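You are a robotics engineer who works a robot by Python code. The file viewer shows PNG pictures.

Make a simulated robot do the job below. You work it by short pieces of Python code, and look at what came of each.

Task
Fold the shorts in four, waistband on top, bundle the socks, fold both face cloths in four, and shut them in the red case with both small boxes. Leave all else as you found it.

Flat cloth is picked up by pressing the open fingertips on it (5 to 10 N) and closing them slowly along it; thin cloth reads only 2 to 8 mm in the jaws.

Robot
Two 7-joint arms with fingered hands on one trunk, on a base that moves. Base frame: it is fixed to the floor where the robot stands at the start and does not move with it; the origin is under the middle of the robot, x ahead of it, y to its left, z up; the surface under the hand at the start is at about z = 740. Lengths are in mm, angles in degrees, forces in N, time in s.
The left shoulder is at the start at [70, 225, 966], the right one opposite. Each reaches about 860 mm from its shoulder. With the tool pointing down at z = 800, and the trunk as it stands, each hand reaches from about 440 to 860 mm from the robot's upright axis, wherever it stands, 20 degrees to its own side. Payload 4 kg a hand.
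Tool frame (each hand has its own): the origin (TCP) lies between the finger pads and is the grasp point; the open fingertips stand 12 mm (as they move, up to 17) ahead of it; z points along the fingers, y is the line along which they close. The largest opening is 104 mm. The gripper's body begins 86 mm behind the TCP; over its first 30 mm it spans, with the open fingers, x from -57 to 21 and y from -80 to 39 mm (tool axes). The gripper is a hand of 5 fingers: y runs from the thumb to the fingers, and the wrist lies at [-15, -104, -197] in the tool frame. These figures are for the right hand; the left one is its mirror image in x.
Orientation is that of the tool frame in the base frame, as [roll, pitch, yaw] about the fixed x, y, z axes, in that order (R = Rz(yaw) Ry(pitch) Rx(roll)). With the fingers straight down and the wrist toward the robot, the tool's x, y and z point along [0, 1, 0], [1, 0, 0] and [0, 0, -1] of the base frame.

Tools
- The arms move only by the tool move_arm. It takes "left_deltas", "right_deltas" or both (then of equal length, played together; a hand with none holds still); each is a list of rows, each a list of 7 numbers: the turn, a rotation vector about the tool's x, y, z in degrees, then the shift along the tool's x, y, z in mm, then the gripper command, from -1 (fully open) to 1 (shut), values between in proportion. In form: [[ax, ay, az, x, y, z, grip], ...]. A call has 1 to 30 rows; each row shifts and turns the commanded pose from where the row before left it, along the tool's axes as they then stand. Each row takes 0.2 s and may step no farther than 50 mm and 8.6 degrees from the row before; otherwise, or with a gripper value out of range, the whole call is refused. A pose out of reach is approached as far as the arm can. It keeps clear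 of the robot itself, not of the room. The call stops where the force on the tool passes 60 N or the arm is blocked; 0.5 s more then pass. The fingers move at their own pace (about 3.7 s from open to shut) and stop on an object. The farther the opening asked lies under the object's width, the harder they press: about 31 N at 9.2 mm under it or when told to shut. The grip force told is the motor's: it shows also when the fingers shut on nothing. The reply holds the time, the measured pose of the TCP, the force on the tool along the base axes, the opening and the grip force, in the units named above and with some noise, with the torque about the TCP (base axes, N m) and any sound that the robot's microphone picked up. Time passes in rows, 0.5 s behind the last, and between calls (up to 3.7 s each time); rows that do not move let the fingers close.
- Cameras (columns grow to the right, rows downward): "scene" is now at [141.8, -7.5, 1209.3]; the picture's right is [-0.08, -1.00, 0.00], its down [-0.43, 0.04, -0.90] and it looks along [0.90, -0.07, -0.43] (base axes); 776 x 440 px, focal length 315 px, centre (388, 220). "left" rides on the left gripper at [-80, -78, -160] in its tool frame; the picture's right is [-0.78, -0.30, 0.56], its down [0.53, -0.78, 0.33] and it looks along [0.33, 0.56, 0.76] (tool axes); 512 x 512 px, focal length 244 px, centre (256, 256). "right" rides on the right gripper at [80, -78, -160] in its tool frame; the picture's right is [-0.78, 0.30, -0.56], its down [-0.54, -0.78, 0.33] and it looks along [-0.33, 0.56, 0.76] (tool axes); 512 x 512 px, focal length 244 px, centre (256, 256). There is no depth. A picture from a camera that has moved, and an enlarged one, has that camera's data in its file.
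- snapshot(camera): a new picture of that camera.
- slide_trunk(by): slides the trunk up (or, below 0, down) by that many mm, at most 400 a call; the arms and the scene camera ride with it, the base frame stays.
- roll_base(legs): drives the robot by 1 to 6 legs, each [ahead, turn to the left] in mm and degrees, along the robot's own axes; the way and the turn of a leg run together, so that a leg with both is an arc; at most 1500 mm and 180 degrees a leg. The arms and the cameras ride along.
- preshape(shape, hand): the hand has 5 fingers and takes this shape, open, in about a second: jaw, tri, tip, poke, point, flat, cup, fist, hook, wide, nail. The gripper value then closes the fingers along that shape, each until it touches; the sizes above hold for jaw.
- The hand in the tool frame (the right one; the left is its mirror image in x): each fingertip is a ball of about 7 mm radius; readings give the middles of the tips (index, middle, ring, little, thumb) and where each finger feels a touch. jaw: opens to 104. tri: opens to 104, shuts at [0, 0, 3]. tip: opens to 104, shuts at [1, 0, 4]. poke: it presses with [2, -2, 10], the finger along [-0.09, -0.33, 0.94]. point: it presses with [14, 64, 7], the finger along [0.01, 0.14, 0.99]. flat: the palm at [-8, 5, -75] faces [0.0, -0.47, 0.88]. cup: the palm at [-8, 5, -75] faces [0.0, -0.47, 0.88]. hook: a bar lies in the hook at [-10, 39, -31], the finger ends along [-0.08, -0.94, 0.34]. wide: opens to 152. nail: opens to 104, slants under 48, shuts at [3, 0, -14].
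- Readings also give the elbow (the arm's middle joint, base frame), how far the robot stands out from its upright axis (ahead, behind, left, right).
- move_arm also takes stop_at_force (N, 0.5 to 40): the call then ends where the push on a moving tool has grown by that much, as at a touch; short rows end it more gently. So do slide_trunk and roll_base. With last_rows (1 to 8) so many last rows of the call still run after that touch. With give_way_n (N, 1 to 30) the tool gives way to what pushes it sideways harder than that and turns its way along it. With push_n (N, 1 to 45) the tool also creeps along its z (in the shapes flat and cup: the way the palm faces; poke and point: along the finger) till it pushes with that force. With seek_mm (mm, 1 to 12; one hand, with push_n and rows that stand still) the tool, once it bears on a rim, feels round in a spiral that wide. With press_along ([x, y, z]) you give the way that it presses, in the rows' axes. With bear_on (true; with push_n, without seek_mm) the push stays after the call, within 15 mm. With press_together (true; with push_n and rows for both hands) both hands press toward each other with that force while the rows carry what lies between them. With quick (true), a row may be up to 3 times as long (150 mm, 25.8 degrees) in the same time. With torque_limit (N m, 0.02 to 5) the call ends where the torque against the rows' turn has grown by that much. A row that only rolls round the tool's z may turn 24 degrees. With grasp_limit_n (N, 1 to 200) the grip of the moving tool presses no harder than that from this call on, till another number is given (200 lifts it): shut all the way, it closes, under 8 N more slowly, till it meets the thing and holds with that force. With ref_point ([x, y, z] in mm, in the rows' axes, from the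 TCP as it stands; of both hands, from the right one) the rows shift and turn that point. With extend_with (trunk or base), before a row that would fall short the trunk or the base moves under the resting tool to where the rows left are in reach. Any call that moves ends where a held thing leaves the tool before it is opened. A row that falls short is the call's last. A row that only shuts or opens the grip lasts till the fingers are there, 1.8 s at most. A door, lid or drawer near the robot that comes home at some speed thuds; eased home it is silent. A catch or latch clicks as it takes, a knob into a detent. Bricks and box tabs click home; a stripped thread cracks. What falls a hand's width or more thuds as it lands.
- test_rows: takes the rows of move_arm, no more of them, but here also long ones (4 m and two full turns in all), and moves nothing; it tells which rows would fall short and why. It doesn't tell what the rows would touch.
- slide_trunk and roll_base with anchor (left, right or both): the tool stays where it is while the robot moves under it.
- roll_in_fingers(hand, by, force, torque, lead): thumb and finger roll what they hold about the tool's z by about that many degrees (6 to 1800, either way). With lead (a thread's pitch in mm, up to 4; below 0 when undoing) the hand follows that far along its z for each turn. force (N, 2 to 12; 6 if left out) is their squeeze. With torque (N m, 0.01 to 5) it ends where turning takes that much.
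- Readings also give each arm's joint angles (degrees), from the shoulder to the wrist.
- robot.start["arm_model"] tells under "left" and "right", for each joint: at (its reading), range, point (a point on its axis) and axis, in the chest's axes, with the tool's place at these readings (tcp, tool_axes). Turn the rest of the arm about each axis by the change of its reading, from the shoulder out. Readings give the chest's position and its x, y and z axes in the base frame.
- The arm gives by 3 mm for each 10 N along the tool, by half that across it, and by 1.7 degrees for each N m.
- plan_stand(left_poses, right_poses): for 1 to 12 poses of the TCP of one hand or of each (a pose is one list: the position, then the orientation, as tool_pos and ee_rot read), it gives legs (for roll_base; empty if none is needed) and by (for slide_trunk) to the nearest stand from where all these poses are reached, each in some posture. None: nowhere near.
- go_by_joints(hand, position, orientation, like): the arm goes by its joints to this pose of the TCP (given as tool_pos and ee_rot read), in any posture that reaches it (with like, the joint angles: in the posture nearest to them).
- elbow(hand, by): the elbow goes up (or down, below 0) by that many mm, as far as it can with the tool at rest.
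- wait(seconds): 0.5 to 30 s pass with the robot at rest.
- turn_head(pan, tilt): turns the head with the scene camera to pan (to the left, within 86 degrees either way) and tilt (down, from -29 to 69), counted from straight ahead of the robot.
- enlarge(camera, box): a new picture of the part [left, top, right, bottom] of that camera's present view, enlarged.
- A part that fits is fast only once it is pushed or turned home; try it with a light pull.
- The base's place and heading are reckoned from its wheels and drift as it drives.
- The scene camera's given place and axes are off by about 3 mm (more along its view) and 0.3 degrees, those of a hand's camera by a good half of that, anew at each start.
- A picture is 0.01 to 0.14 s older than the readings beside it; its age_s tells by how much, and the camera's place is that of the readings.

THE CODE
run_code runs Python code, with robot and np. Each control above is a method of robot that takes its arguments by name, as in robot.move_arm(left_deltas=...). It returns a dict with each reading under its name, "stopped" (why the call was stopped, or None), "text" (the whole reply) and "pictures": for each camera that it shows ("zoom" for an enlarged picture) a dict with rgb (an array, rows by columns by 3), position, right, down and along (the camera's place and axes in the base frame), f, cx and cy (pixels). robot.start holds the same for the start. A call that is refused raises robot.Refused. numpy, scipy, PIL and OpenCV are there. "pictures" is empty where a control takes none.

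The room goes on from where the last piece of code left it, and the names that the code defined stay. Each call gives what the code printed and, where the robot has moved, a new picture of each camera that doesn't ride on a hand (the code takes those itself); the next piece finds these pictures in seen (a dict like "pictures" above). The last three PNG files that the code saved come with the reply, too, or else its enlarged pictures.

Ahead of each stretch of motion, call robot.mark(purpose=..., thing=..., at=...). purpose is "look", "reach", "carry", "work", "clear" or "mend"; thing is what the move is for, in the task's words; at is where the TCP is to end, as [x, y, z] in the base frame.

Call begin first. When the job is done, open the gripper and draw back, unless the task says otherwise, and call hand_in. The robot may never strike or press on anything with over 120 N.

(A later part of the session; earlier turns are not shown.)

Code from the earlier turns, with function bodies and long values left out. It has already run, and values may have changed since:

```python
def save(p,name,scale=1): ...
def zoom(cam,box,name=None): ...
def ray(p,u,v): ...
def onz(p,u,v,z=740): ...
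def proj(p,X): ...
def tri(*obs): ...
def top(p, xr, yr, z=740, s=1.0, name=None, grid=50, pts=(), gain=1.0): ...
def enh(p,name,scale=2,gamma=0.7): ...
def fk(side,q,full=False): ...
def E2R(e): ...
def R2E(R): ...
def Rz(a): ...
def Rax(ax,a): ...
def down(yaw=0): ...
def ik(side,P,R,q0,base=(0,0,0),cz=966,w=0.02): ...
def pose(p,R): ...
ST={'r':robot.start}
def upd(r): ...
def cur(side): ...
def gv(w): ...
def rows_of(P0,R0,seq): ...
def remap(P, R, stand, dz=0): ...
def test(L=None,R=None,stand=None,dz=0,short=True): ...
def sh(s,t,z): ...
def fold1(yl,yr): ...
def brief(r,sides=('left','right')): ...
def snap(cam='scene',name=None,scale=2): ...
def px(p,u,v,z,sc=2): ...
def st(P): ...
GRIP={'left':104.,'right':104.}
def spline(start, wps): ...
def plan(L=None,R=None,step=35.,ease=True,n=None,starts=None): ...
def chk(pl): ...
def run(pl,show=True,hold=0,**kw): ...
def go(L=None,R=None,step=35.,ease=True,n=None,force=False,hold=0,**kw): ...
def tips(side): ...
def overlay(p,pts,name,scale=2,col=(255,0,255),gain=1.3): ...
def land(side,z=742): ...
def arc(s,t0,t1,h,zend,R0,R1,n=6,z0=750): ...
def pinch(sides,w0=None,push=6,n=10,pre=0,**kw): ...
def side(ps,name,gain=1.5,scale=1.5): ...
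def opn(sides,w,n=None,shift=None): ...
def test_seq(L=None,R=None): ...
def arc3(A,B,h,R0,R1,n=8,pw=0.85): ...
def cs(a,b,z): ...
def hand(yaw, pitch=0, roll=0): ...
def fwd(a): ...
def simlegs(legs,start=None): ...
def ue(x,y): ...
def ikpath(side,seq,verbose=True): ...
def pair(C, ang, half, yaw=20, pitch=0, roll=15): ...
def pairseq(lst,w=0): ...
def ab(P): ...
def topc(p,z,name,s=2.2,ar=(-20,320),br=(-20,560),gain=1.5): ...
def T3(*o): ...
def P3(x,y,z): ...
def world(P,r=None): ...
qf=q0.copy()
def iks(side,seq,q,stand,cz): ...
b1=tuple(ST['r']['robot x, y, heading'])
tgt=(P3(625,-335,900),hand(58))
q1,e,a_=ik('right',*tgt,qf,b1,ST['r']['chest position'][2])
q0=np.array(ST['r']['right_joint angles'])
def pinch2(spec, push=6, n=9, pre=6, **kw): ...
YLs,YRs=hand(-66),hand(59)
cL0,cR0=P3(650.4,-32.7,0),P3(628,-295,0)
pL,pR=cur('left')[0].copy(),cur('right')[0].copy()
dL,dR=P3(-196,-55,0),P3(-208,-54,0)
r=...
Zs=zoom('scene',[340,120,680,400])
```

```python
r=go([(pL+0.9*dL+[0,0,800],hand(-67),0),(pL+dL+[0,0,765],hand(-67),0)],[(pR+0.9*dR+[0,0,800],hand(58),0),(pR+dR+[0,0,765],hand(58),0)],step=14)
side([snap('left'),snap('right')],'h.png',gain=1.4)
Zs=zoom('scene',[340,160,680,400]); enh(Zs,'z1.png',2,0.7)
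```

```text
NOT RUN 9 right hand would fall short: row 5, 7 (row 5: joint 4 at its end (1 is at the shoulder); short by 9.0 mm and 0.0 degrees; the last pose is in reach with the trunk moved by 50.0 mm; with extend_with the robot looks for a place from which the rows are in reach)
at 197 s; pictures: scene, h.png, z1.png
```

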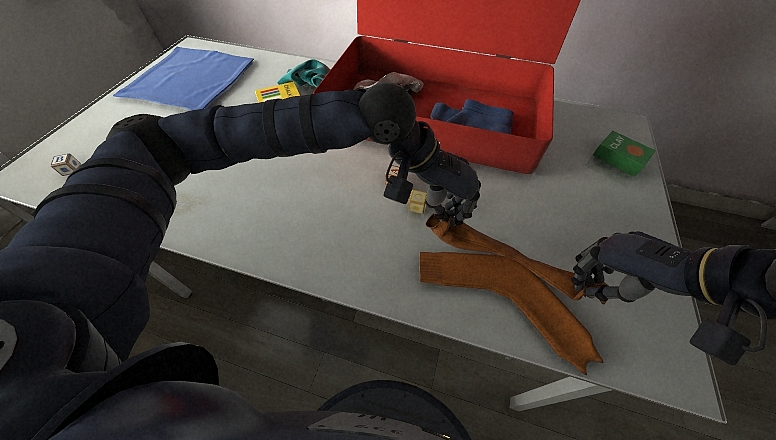

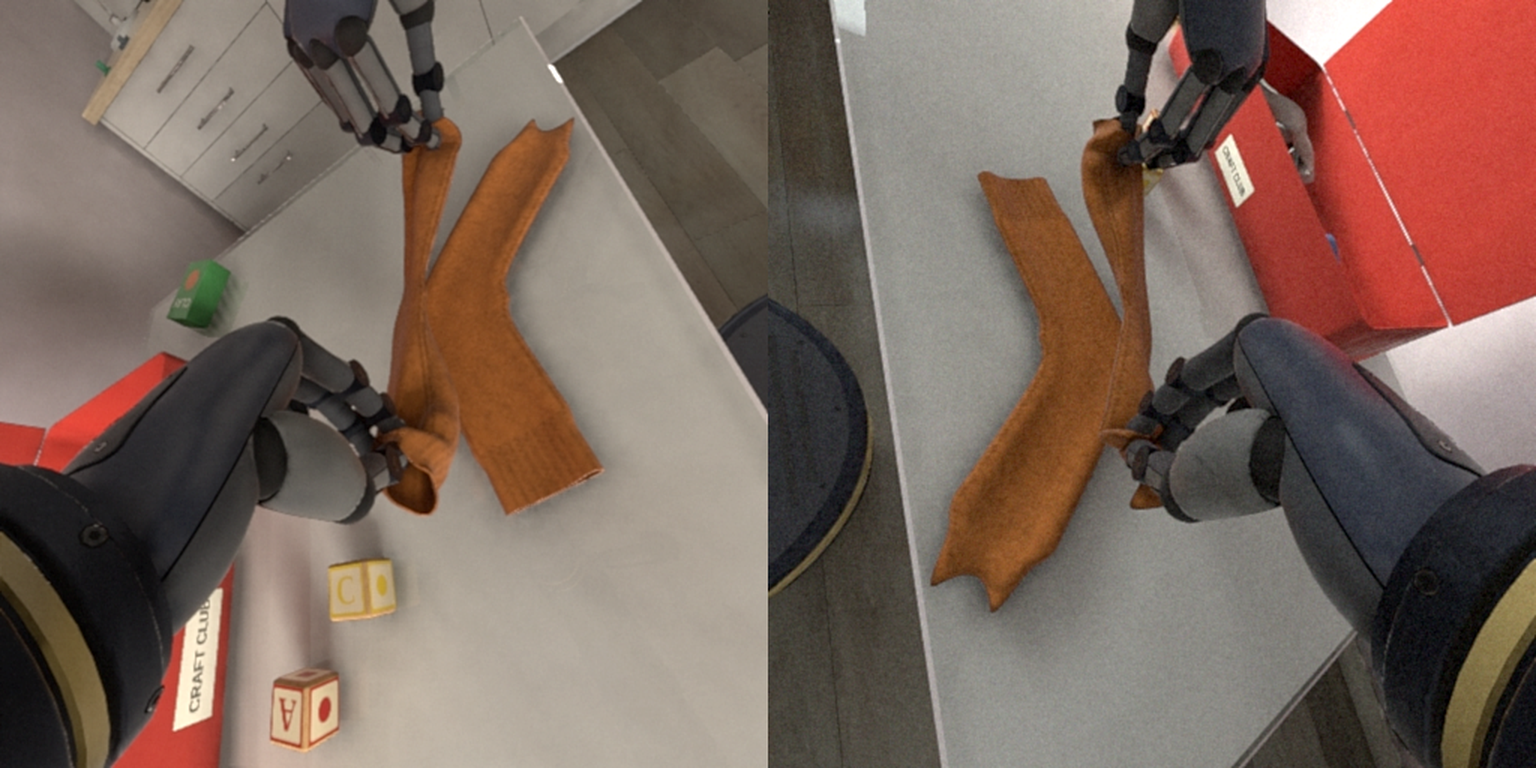

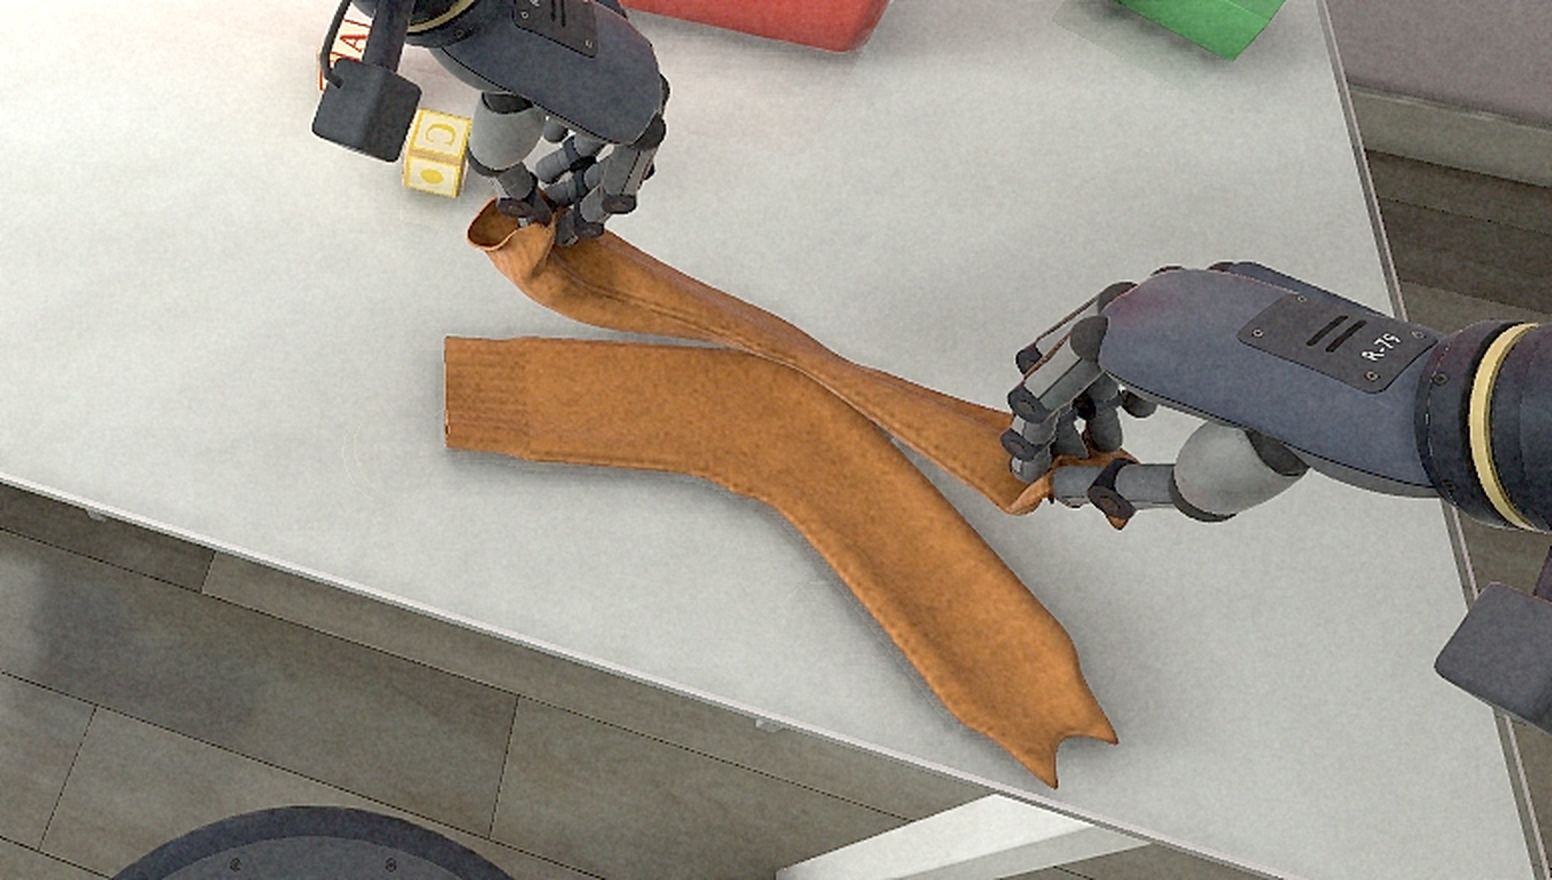

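```python
r=robot.slide_trunk(by=70,anchor='both'); brief(r)
r=go([(pL+0.9*dL+[0,0,800],hand(-67),0),(pL+dL+[0,0,765],hand(-67),0)],[(pR+0.9*dR+[0,0,800],hand(59),0),(pR+dR+[0,0,765],hand(60),0)],step=14)
side([snap('left'),snap('right')],'h.png',gain=1.4)
Zs=zoom('scene',[340,160,680,400]); enh(Zs,'z1.png',2,0.7)
```

```text
t 198.9 stopped: None base [75.1, -174.8, 11.1] chest z 1139.9
  left pos [515.3, -86.2, 828.6] rot [-179.7, -0.1, 22.9] F [0.2, 0.0, 1.8] w 5.7 gf 15.8 elbow [323.0, 278.0, 1025.0] q [65.2, 34.8, -80.7, 109.2, 73.2, -55.1, -6.9]
  right pos [486.5, -321.2, 831.2] rot [180.0, 0.0, 148.0] F [-0.3, 0.0, 0.2] w 4.7 gf 15.7 elbow [314.0, -687.0, 1114.0] q [68.7, 81.4, -93.5, 135.5, 60.3, -39.1, 15.2]
t 201.2 stopped: None base [75.1, -174.8, 11.1] chest z 1139.9
  left pos [460.2, -102.4, 766.1] rot [179.9, -0.1, 23.0] F [0.9, -1.1, 0.8] w 5.7 gf 15.5 elbow [297.0, 279.0, 986.0] q [56.0, 35.9, -84.9, 114.9, 58.5, -50.6, 0.4]
  right pos [426.0, -336.1, 765.0] rot [-179.6, -0.3, 150.0] F [1.0, -0.1, 0.8] w 4.7 gf 15.7 elbow [295.0, -693.0, 1106.0] q [55.7, 83.7, -99.8, 137.3, 36.7, -29.9, 24.9]
  > left joints allow a turn about the tool's z of: [190.0, -110.0]
  > right joints allow a turn about the tool's z of: [20.0, 0.0]
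at 201 s; pictures: scene, h.png, z1.png
```

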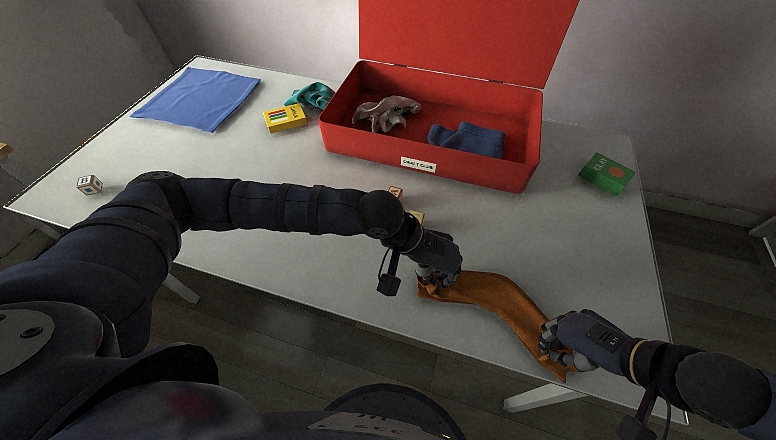

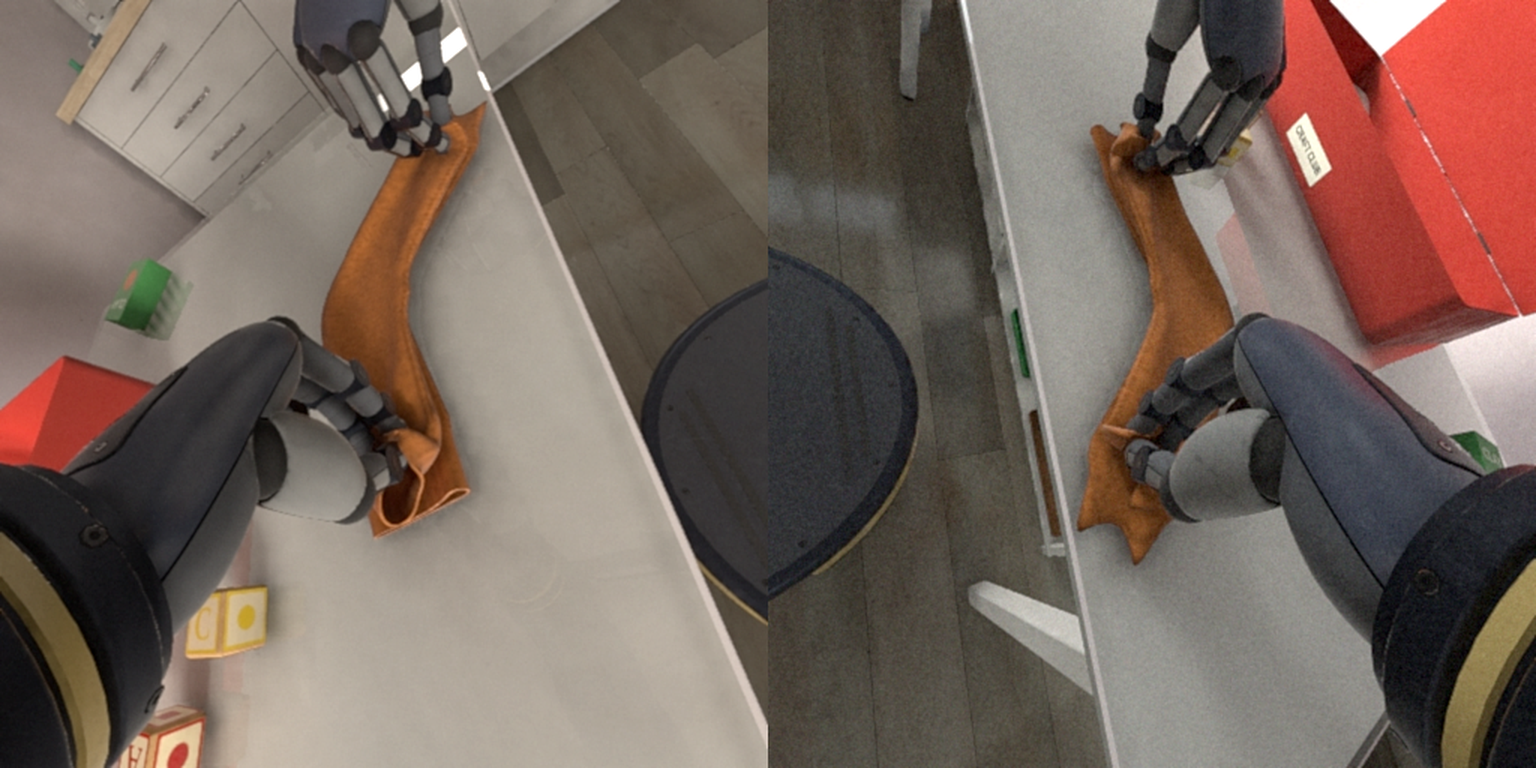

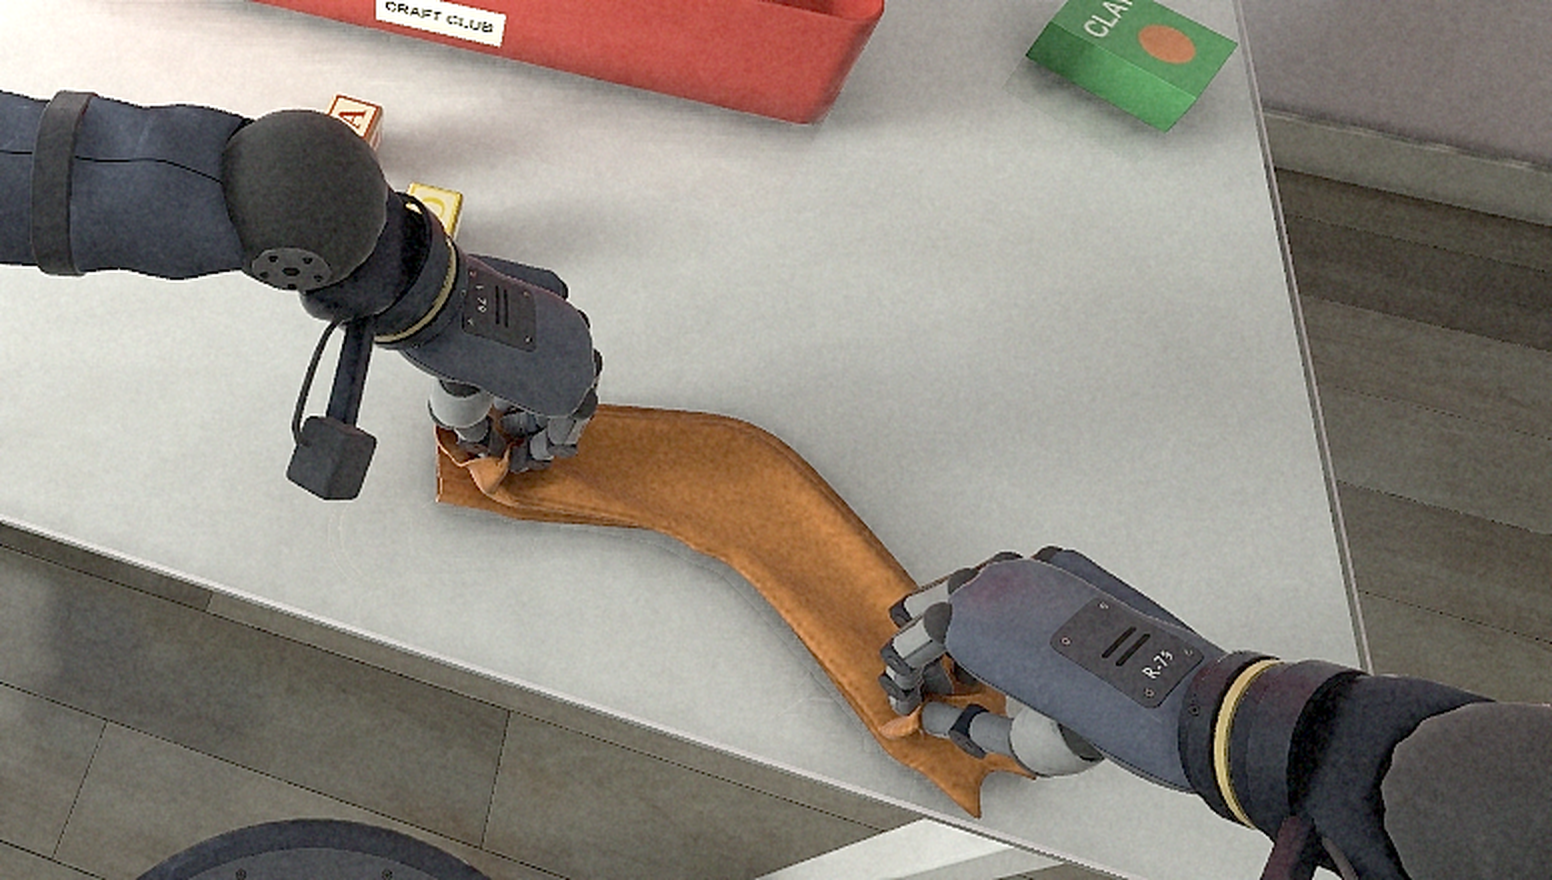

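```python
robot.mark(purpose="clear", thing="far sock", at=list(pR+dR+[-10,-20,815]))
eL=pL+dL;eR=pR+dR
r=go([(eL-12*fwd(-67)+[0,0,768],hand(-67),40)],[(eR-12*fwd(60)+[0,0,768],hand(60),40)],n=6)
r=go([(eL-25*fwd(-67)+[0,0,810],hand(-67),44),(P3(470,40,900),hand(-50),44)],[(eR-20*fwd(60)+[0,0,790],hand(62),46),(eR-22*fwd(60)+[0,0,800],hand(62),46)],step=25)
Zs=zoom('scene',[380,230,640,410]); enh(Zs,'z1.png',2,0.7)
Rp=snap('right','r.png')
top(Zs,(350,600),(-430,-30),z=750,s=3,name='t1.png',gain=1.5)
```

```text
t 202.6 stopped: None base [75.1, -174.8, 11.1] chest z 1139.9
  left pos [455.8, -91.2, 768.3] rot [179.8, -0.1, 22.9] F [-2.0, -0.1, -1.2] w 39.3 gf 0.0 elbow [290.0, 288.0, 990.0] q [56.0, 38.2, -84.8, 116.3, 59.3, -50.2, -0.6]
  right pos [420.7, -346.1, 767.5] rot [180.0, 0.0, 150.0] F [0.4, 0.3, -0.2] w 40.6 gf 0.2 elbow [282.0, -698.0, 1114.0] q [55.1, 86.5, -100.2, 138.0, 36.6, -27.9, 23.4]
  > left joints allow a turn about the tool's z of: [190.0, -110.0]
  > right joints allow a turn about the tool's z of: [20.0, 0.0]
t 205.7 stopped: None base [75.1, -174.8, 11.1] chest z 1139.3
  left pos [470.7, 39.9, 898.9] rot [-179.8, -0.1, 39.8] F [0.0, -0.8, -0.9] w 42.9 gf 0.0 elbow [215.0, 365.0, 1076.0] q [67.4, 60.5, -72.7, 126.9, 77.5, -57.7, 3.6]
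  right pos [416.0, -354.8, 800.3] rot [179.6, 0.3, 151.7] F [0.0, 0.4, -1.2] w 46.0 gf 0.1 elbow [256.0, -705.0, 1134.0] q [57.7, 92.4, -97.2, 141.9, 49.9, -28.8, 11.3]
  > left joints allow a turn about the tool's z of: [190.0, -140.0]
  > right joints allow a turn about the tool's z of: [0.0, 0.0]
at 206 s; pictures: scene, z1.png, r.png, t1.png
```

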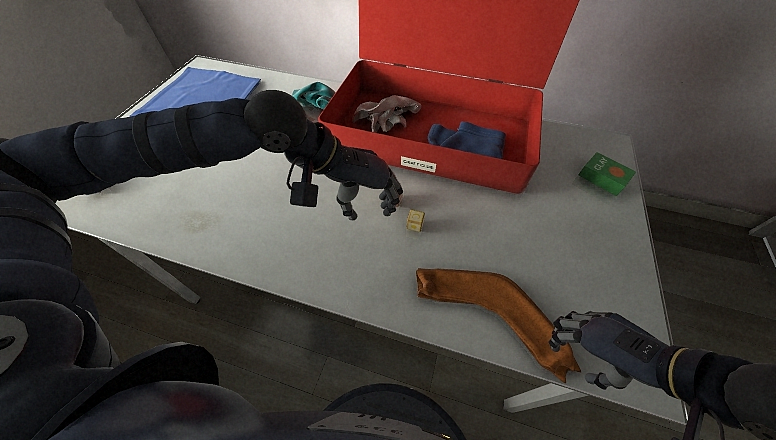

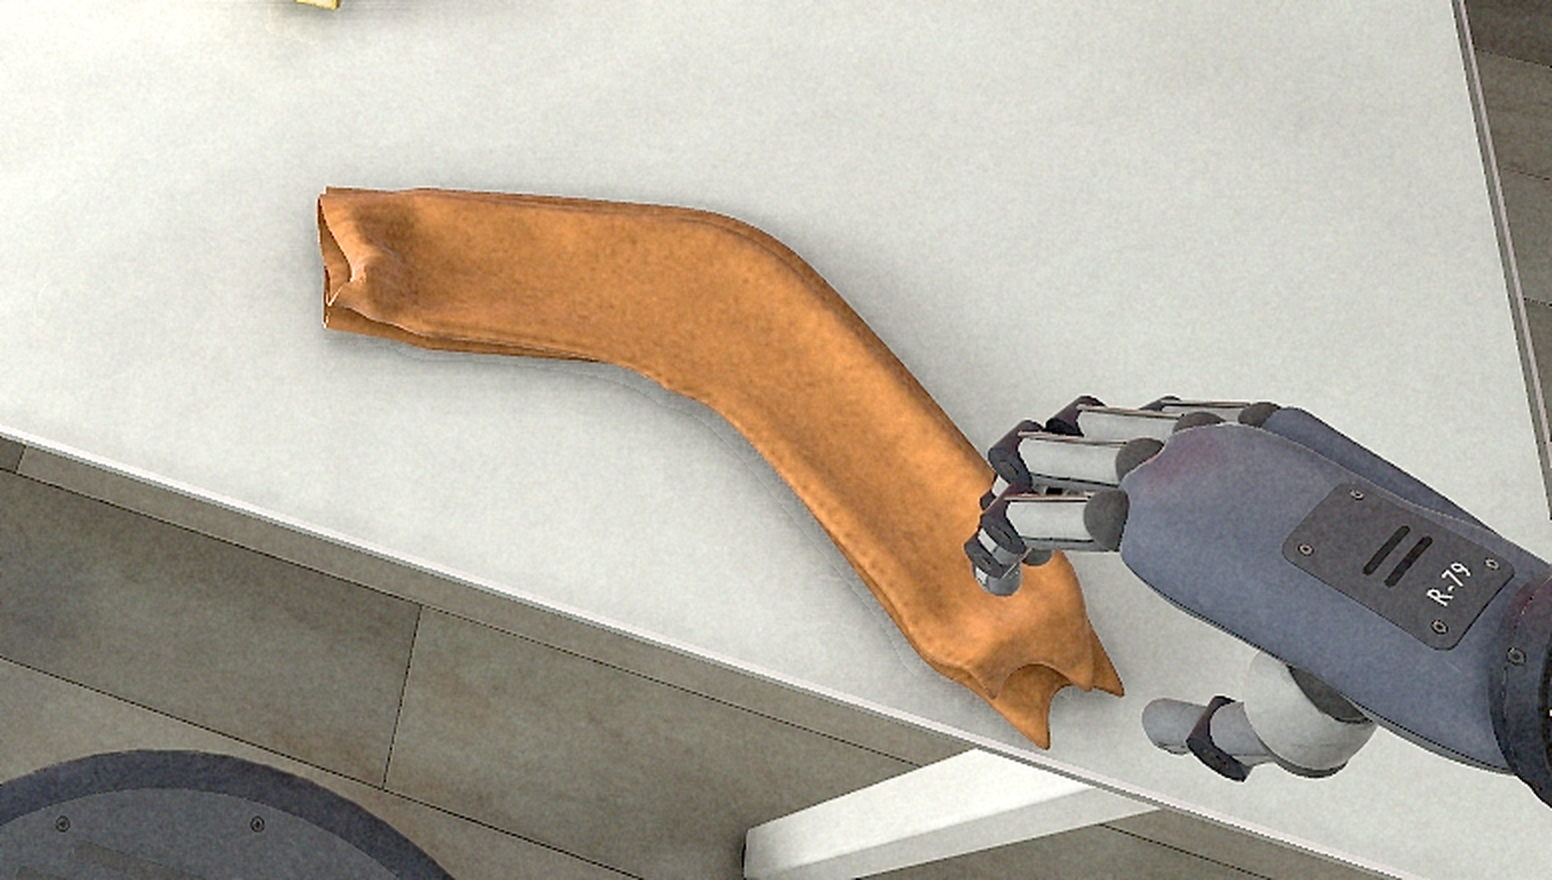

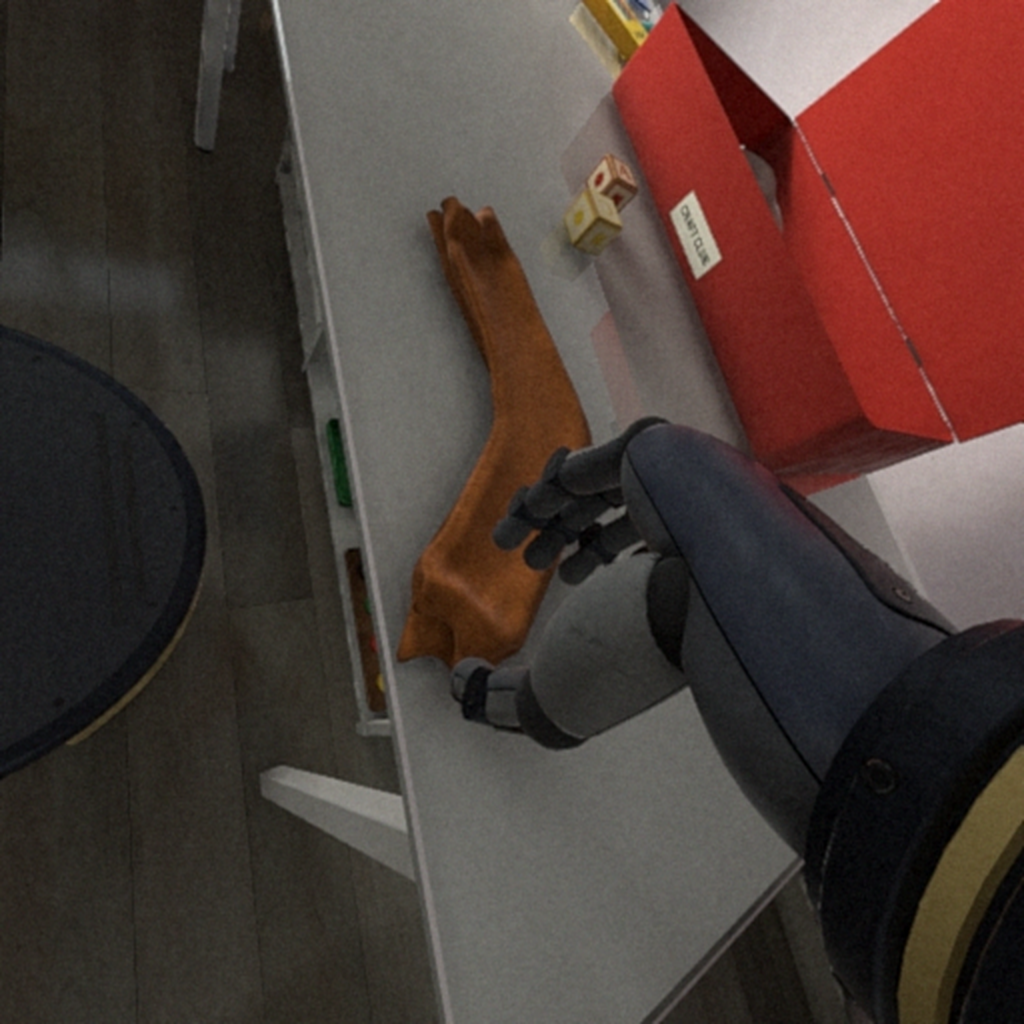

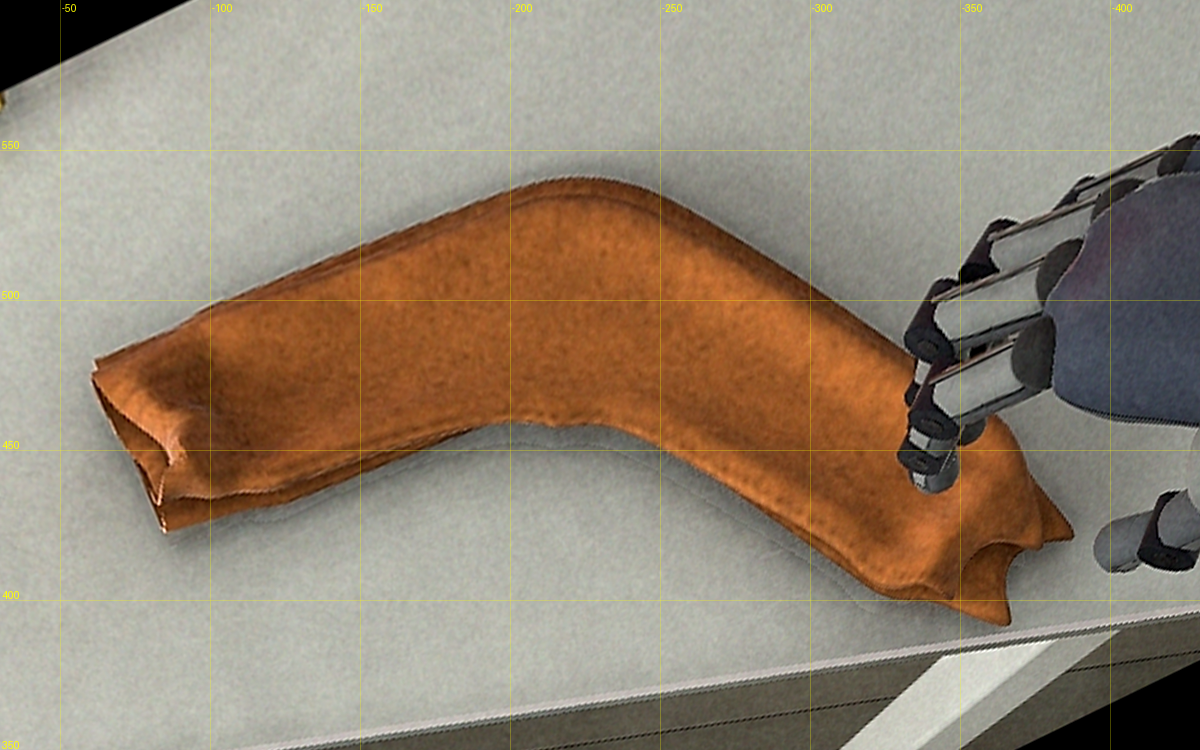

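```python
N0=P3(414,-367,0); dF=fwd(60)
G=N0+23*dF+P3(-3,2,0)
RR=hand(61,3)
fold=arc3(N0+37*dF+[0,0,753],N0+128*dF+[0,0,778],42,RR,hand(61,-25),n=6)
print(test(None,[(G+[0,0,765],RR),(G+[0,0,753],RR)]+fold))
robot.mark(purpose="reach", thing="socks' toes", at=list(G+[0,0,754]))
r=go(None,[(G+[0,0,765],RR,52)],step=12)
if r:
    r=pinch2({'right':14},n=10)
    side([zoom('right',[122,190,322,390]),zoom('left',[260,40,460,240])],'h.png',gain=1.6)
```

```text
every row is in reach
t 207.2 stopped: None base [75.1, -174.8, 11.1] chest z 1139.3
  right pos [421.5, -345.3, 764.7] rot [177.4, -0.2, 151.5] F [-0.1, -0.7, -0.3] w 50.7 gf 0.1 elbow [278.0, -699.0, 1116.0] q [53.6, 87.3, -100.0, 136.7, 36.8, -22.9, 20.9]
  > right joints allow a turn about the tool's z of: [0.0, 0.0]
t 211.3 stopped: None base [75.1, -174.8, 11.1] chest z 1139.2
  right pos [429.6, -331.8, 754.4] rot [177.1, 0.0, 151.5] F [-0.7, 0.7, 5.3] w 0.0 gf 16.3 elbow [295.0, -692.0, 1101.0] q [52.4, 83.2, -99.1, 134.8, 32.5, -24.1, 25.5]
  > left_mean force: [0.04, -1.01, -0.87]
  > right_mean force: [-0.1, 0.59, 6.84]
  > right joints allow a turn about the tool's z of: [50.0, 0.0]
at 211 s; pictures: scene, h.png
```

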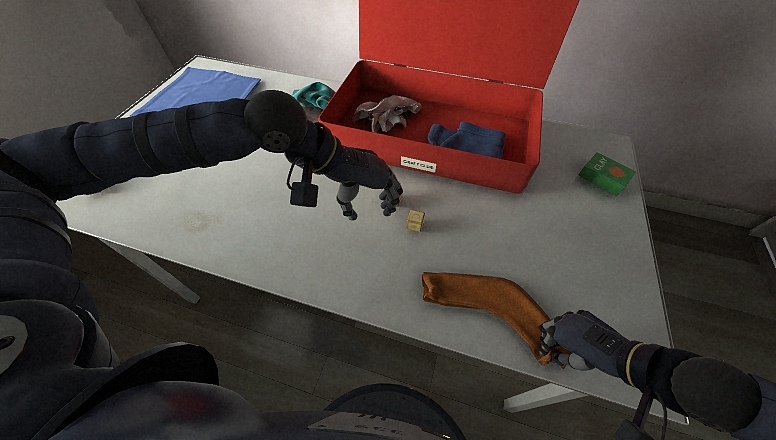

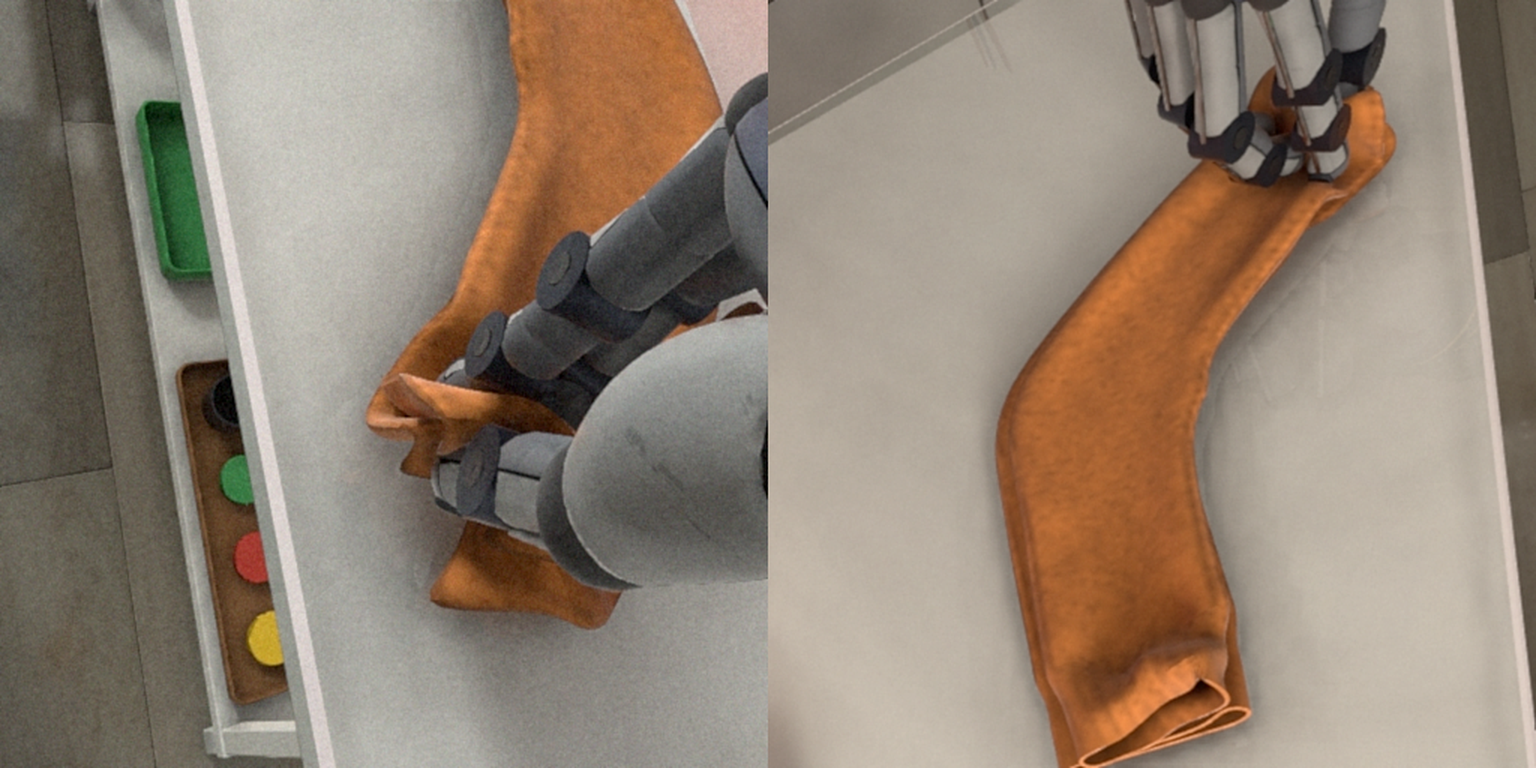

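```python
P=cur('right')[0]
fold=arc3(P,N0+122*dF+[0,0,778],42,cur('right')[1],hand(61,-25),n=6)
robot.mark(purpose="work", thing="socks", at=list(fold[-1][0]))
r=go(None,fold[:3],step=12)
side([zoom('right',[102,190,342,430]),zoom('left',[260,20,480,240])],'h.png',gain=1.6)
Zs=zoom('scene',[400,230,640,400]); enh(Zs,'z1.png',2,0.7)
```

```text
t 213.8 stopped: None base [75.1, -174.8, 11.1] chest z 1139.3
  right pos [451.9, -298.0, 805.9] rot [-168.9, 0.1, 151.0] F [-1.0, -1.3, -0.8] w 0.0 gf 15.8 elbow [363.0, -657.0, 1085.0] q [65.5, 70.3, -91.8, 137.0, 55.7, -55.2, 23.0]
  > right joints allow a turn about the tool's z of: [120.0, -210.0]
at 214 s; pictures: scene, h.png, z1.png
```

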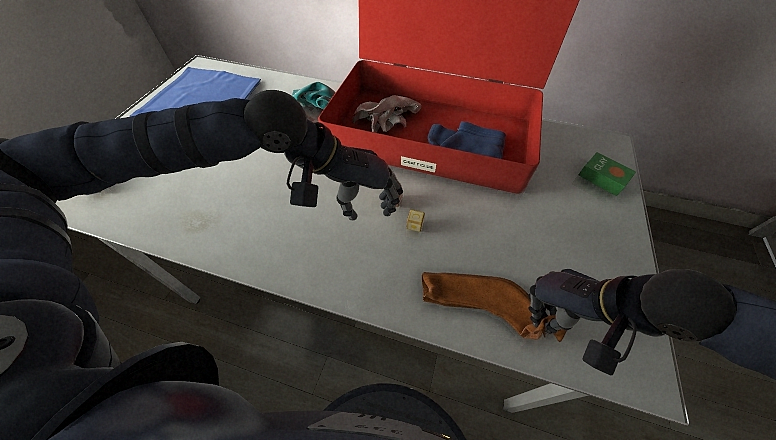

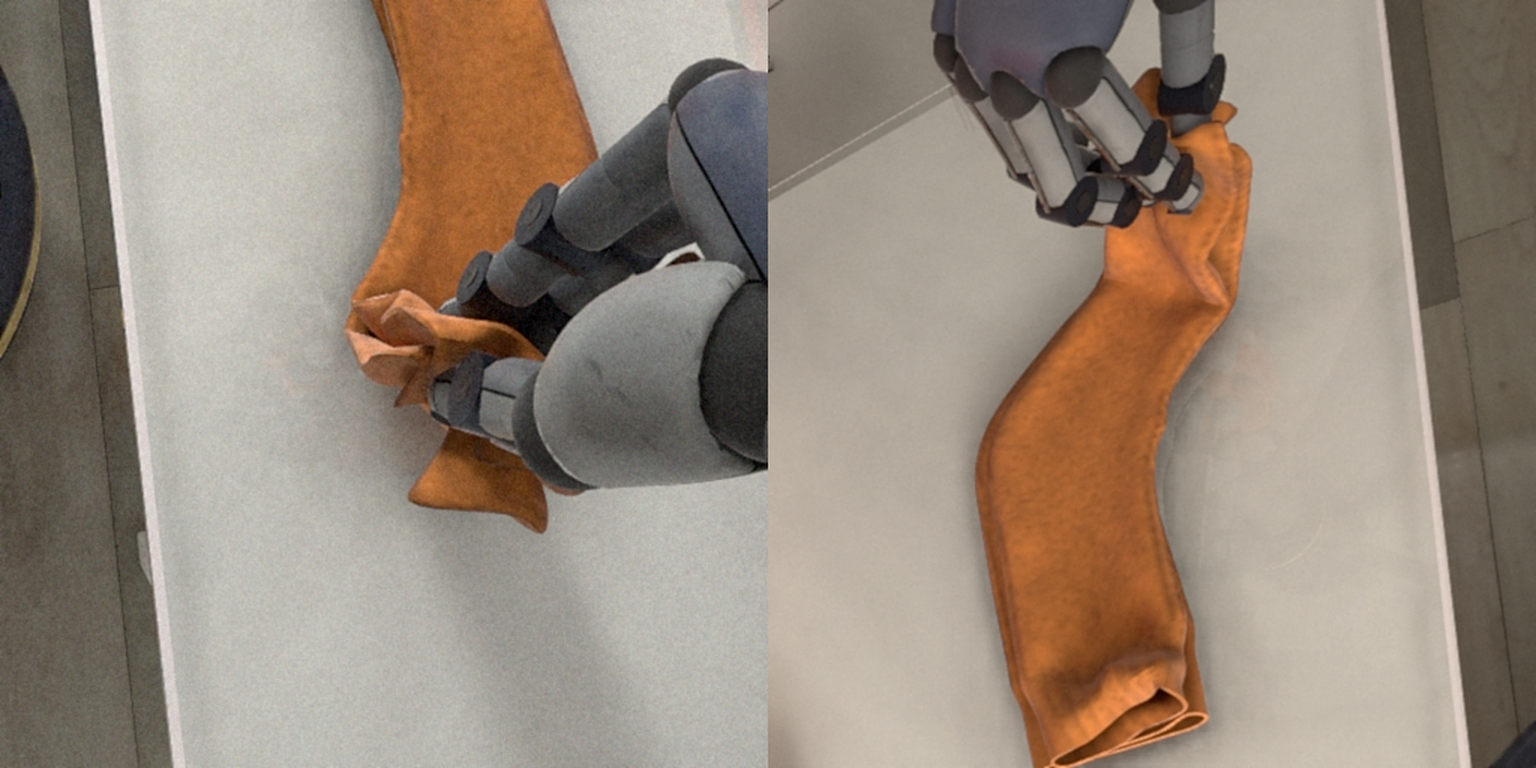

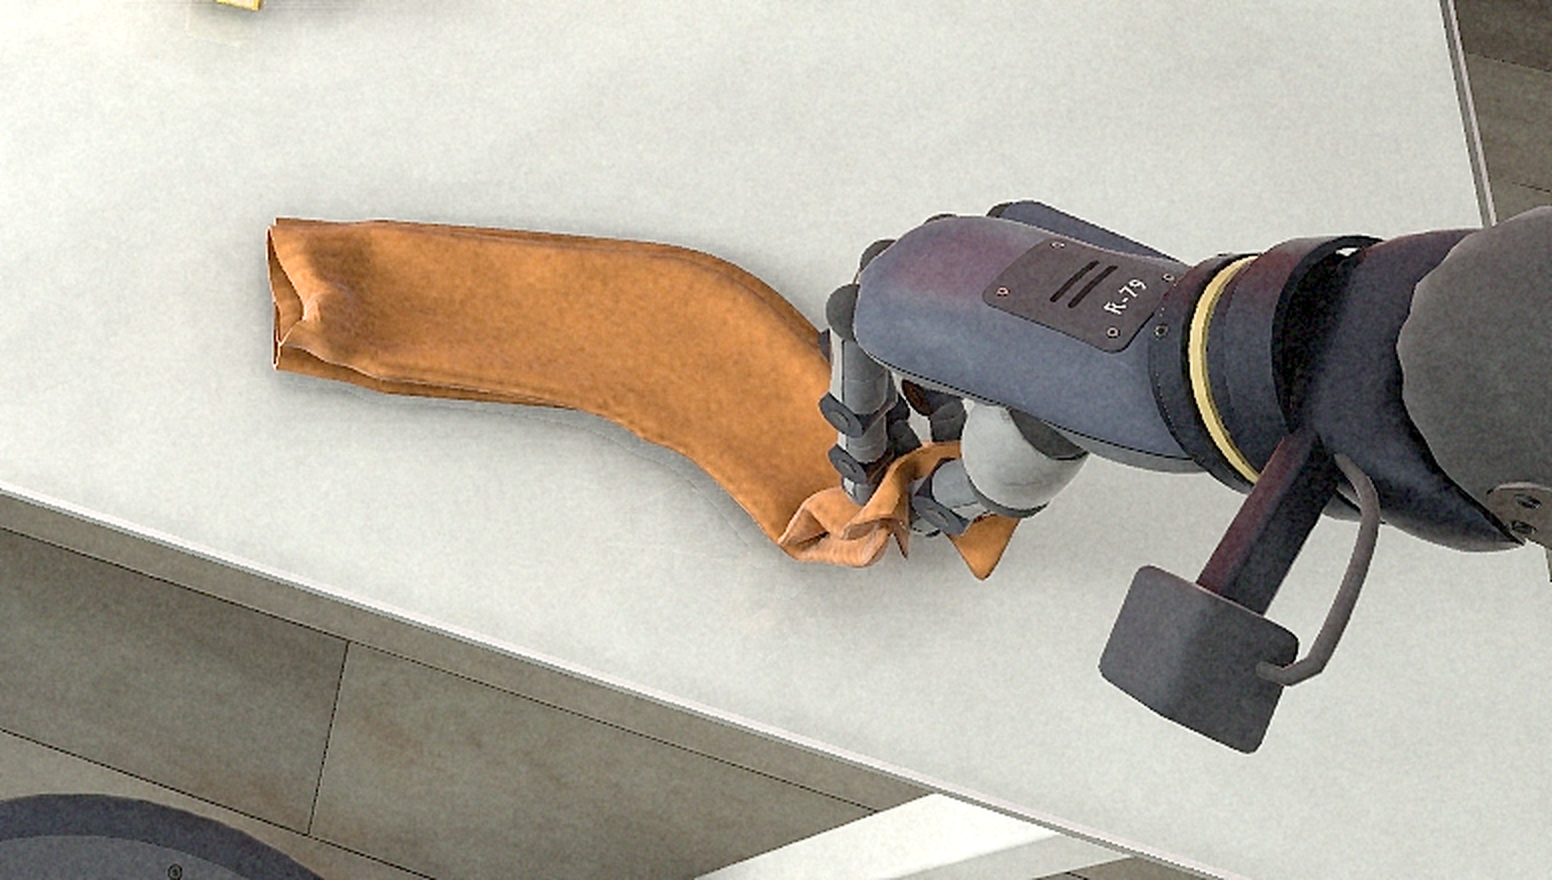

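```python
E=N0+135*dF
r=go(None,[(N0+115*dF+[0,0,800],hand(61,-22),0),(E+[0,0,773],hand(61,-32),0)],step=12)
robot.mark(purpose="clear", thing="socks", at=list(N0+85*dF+[0,0,820]))
r=go(None,[(E+8*dF+[0,0,774],hand(61,-32),26)],n=4)
r=go(None,[(E+18*dF+[0,0,800],hand(61,-22),30),(E+0*dF+[0,0,830],hand(61,-10),50),(N0+80*dF+[0,0,825],hand(61,0),56)],step=18)
side([zoom('right',[102,190,342,430]),zoom('left',[260,20,480,240])],'h.png',gain=1.6)
Zs=zoom('scene',[400,230,640,400]); enh(Zs,'z1.png',2,0.7)
top(Zs,(350,600),(-430,-30),z=755,s=3,name='t1.png',gain=1.5)
```

```text
t 216.5 stopped: None base [75.1, -174.8, 11.1] chest z 1139.3
  right pos [481.4, -249.1, 772.8] rot [-148.2, -0.5, 150.9] F [-0.3, -0.4, -0.6] w 0.0 gf 15.8 elbow [463.0, -546.0, 1055.0] q [70.9, 43.8, -94.9, 116.4, 67.5, -75.3, 25.5]
  > right joints allow a turn about the tool's z of: [150.0, -190.0]
t 217.7 stopped: None base [75.1, -174.8, 11.1] chest z 1139.3
  right pos [485.5, -243.0, 773.5] rot [-147.6, 0.3, 151.4] F [-0.7, -1.6, -0.9] w 26.0 gf 0.0 elbow [468.0, -537.0, 1055.0] q [71.2, 42.1, -94.9, 115.2, 67.4, -76.4, 25.5]
  > right joints allow a turn about the tool's z of: [150.0, -190.0]
t 220.6 stopped: None base [75.1, -174.8, 11.1] chest z 1139.3
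  right pos [453.7, -298.9, 825.0] rot [179.9, 0.1, 150.9] F [0.3, 0.1, -0.1] w 54.6 gf 0.1 elbow [320.0, -683.0, 1101.0] q [61.4, 79.4, -89.5, 140.4, 51.8, -41.4, 21.2]
  > right joints allow a turn about the tool's z of: [10.0, -220.0]
at 221 s; pictures: scene, h.png, z1.png, t1.png
```

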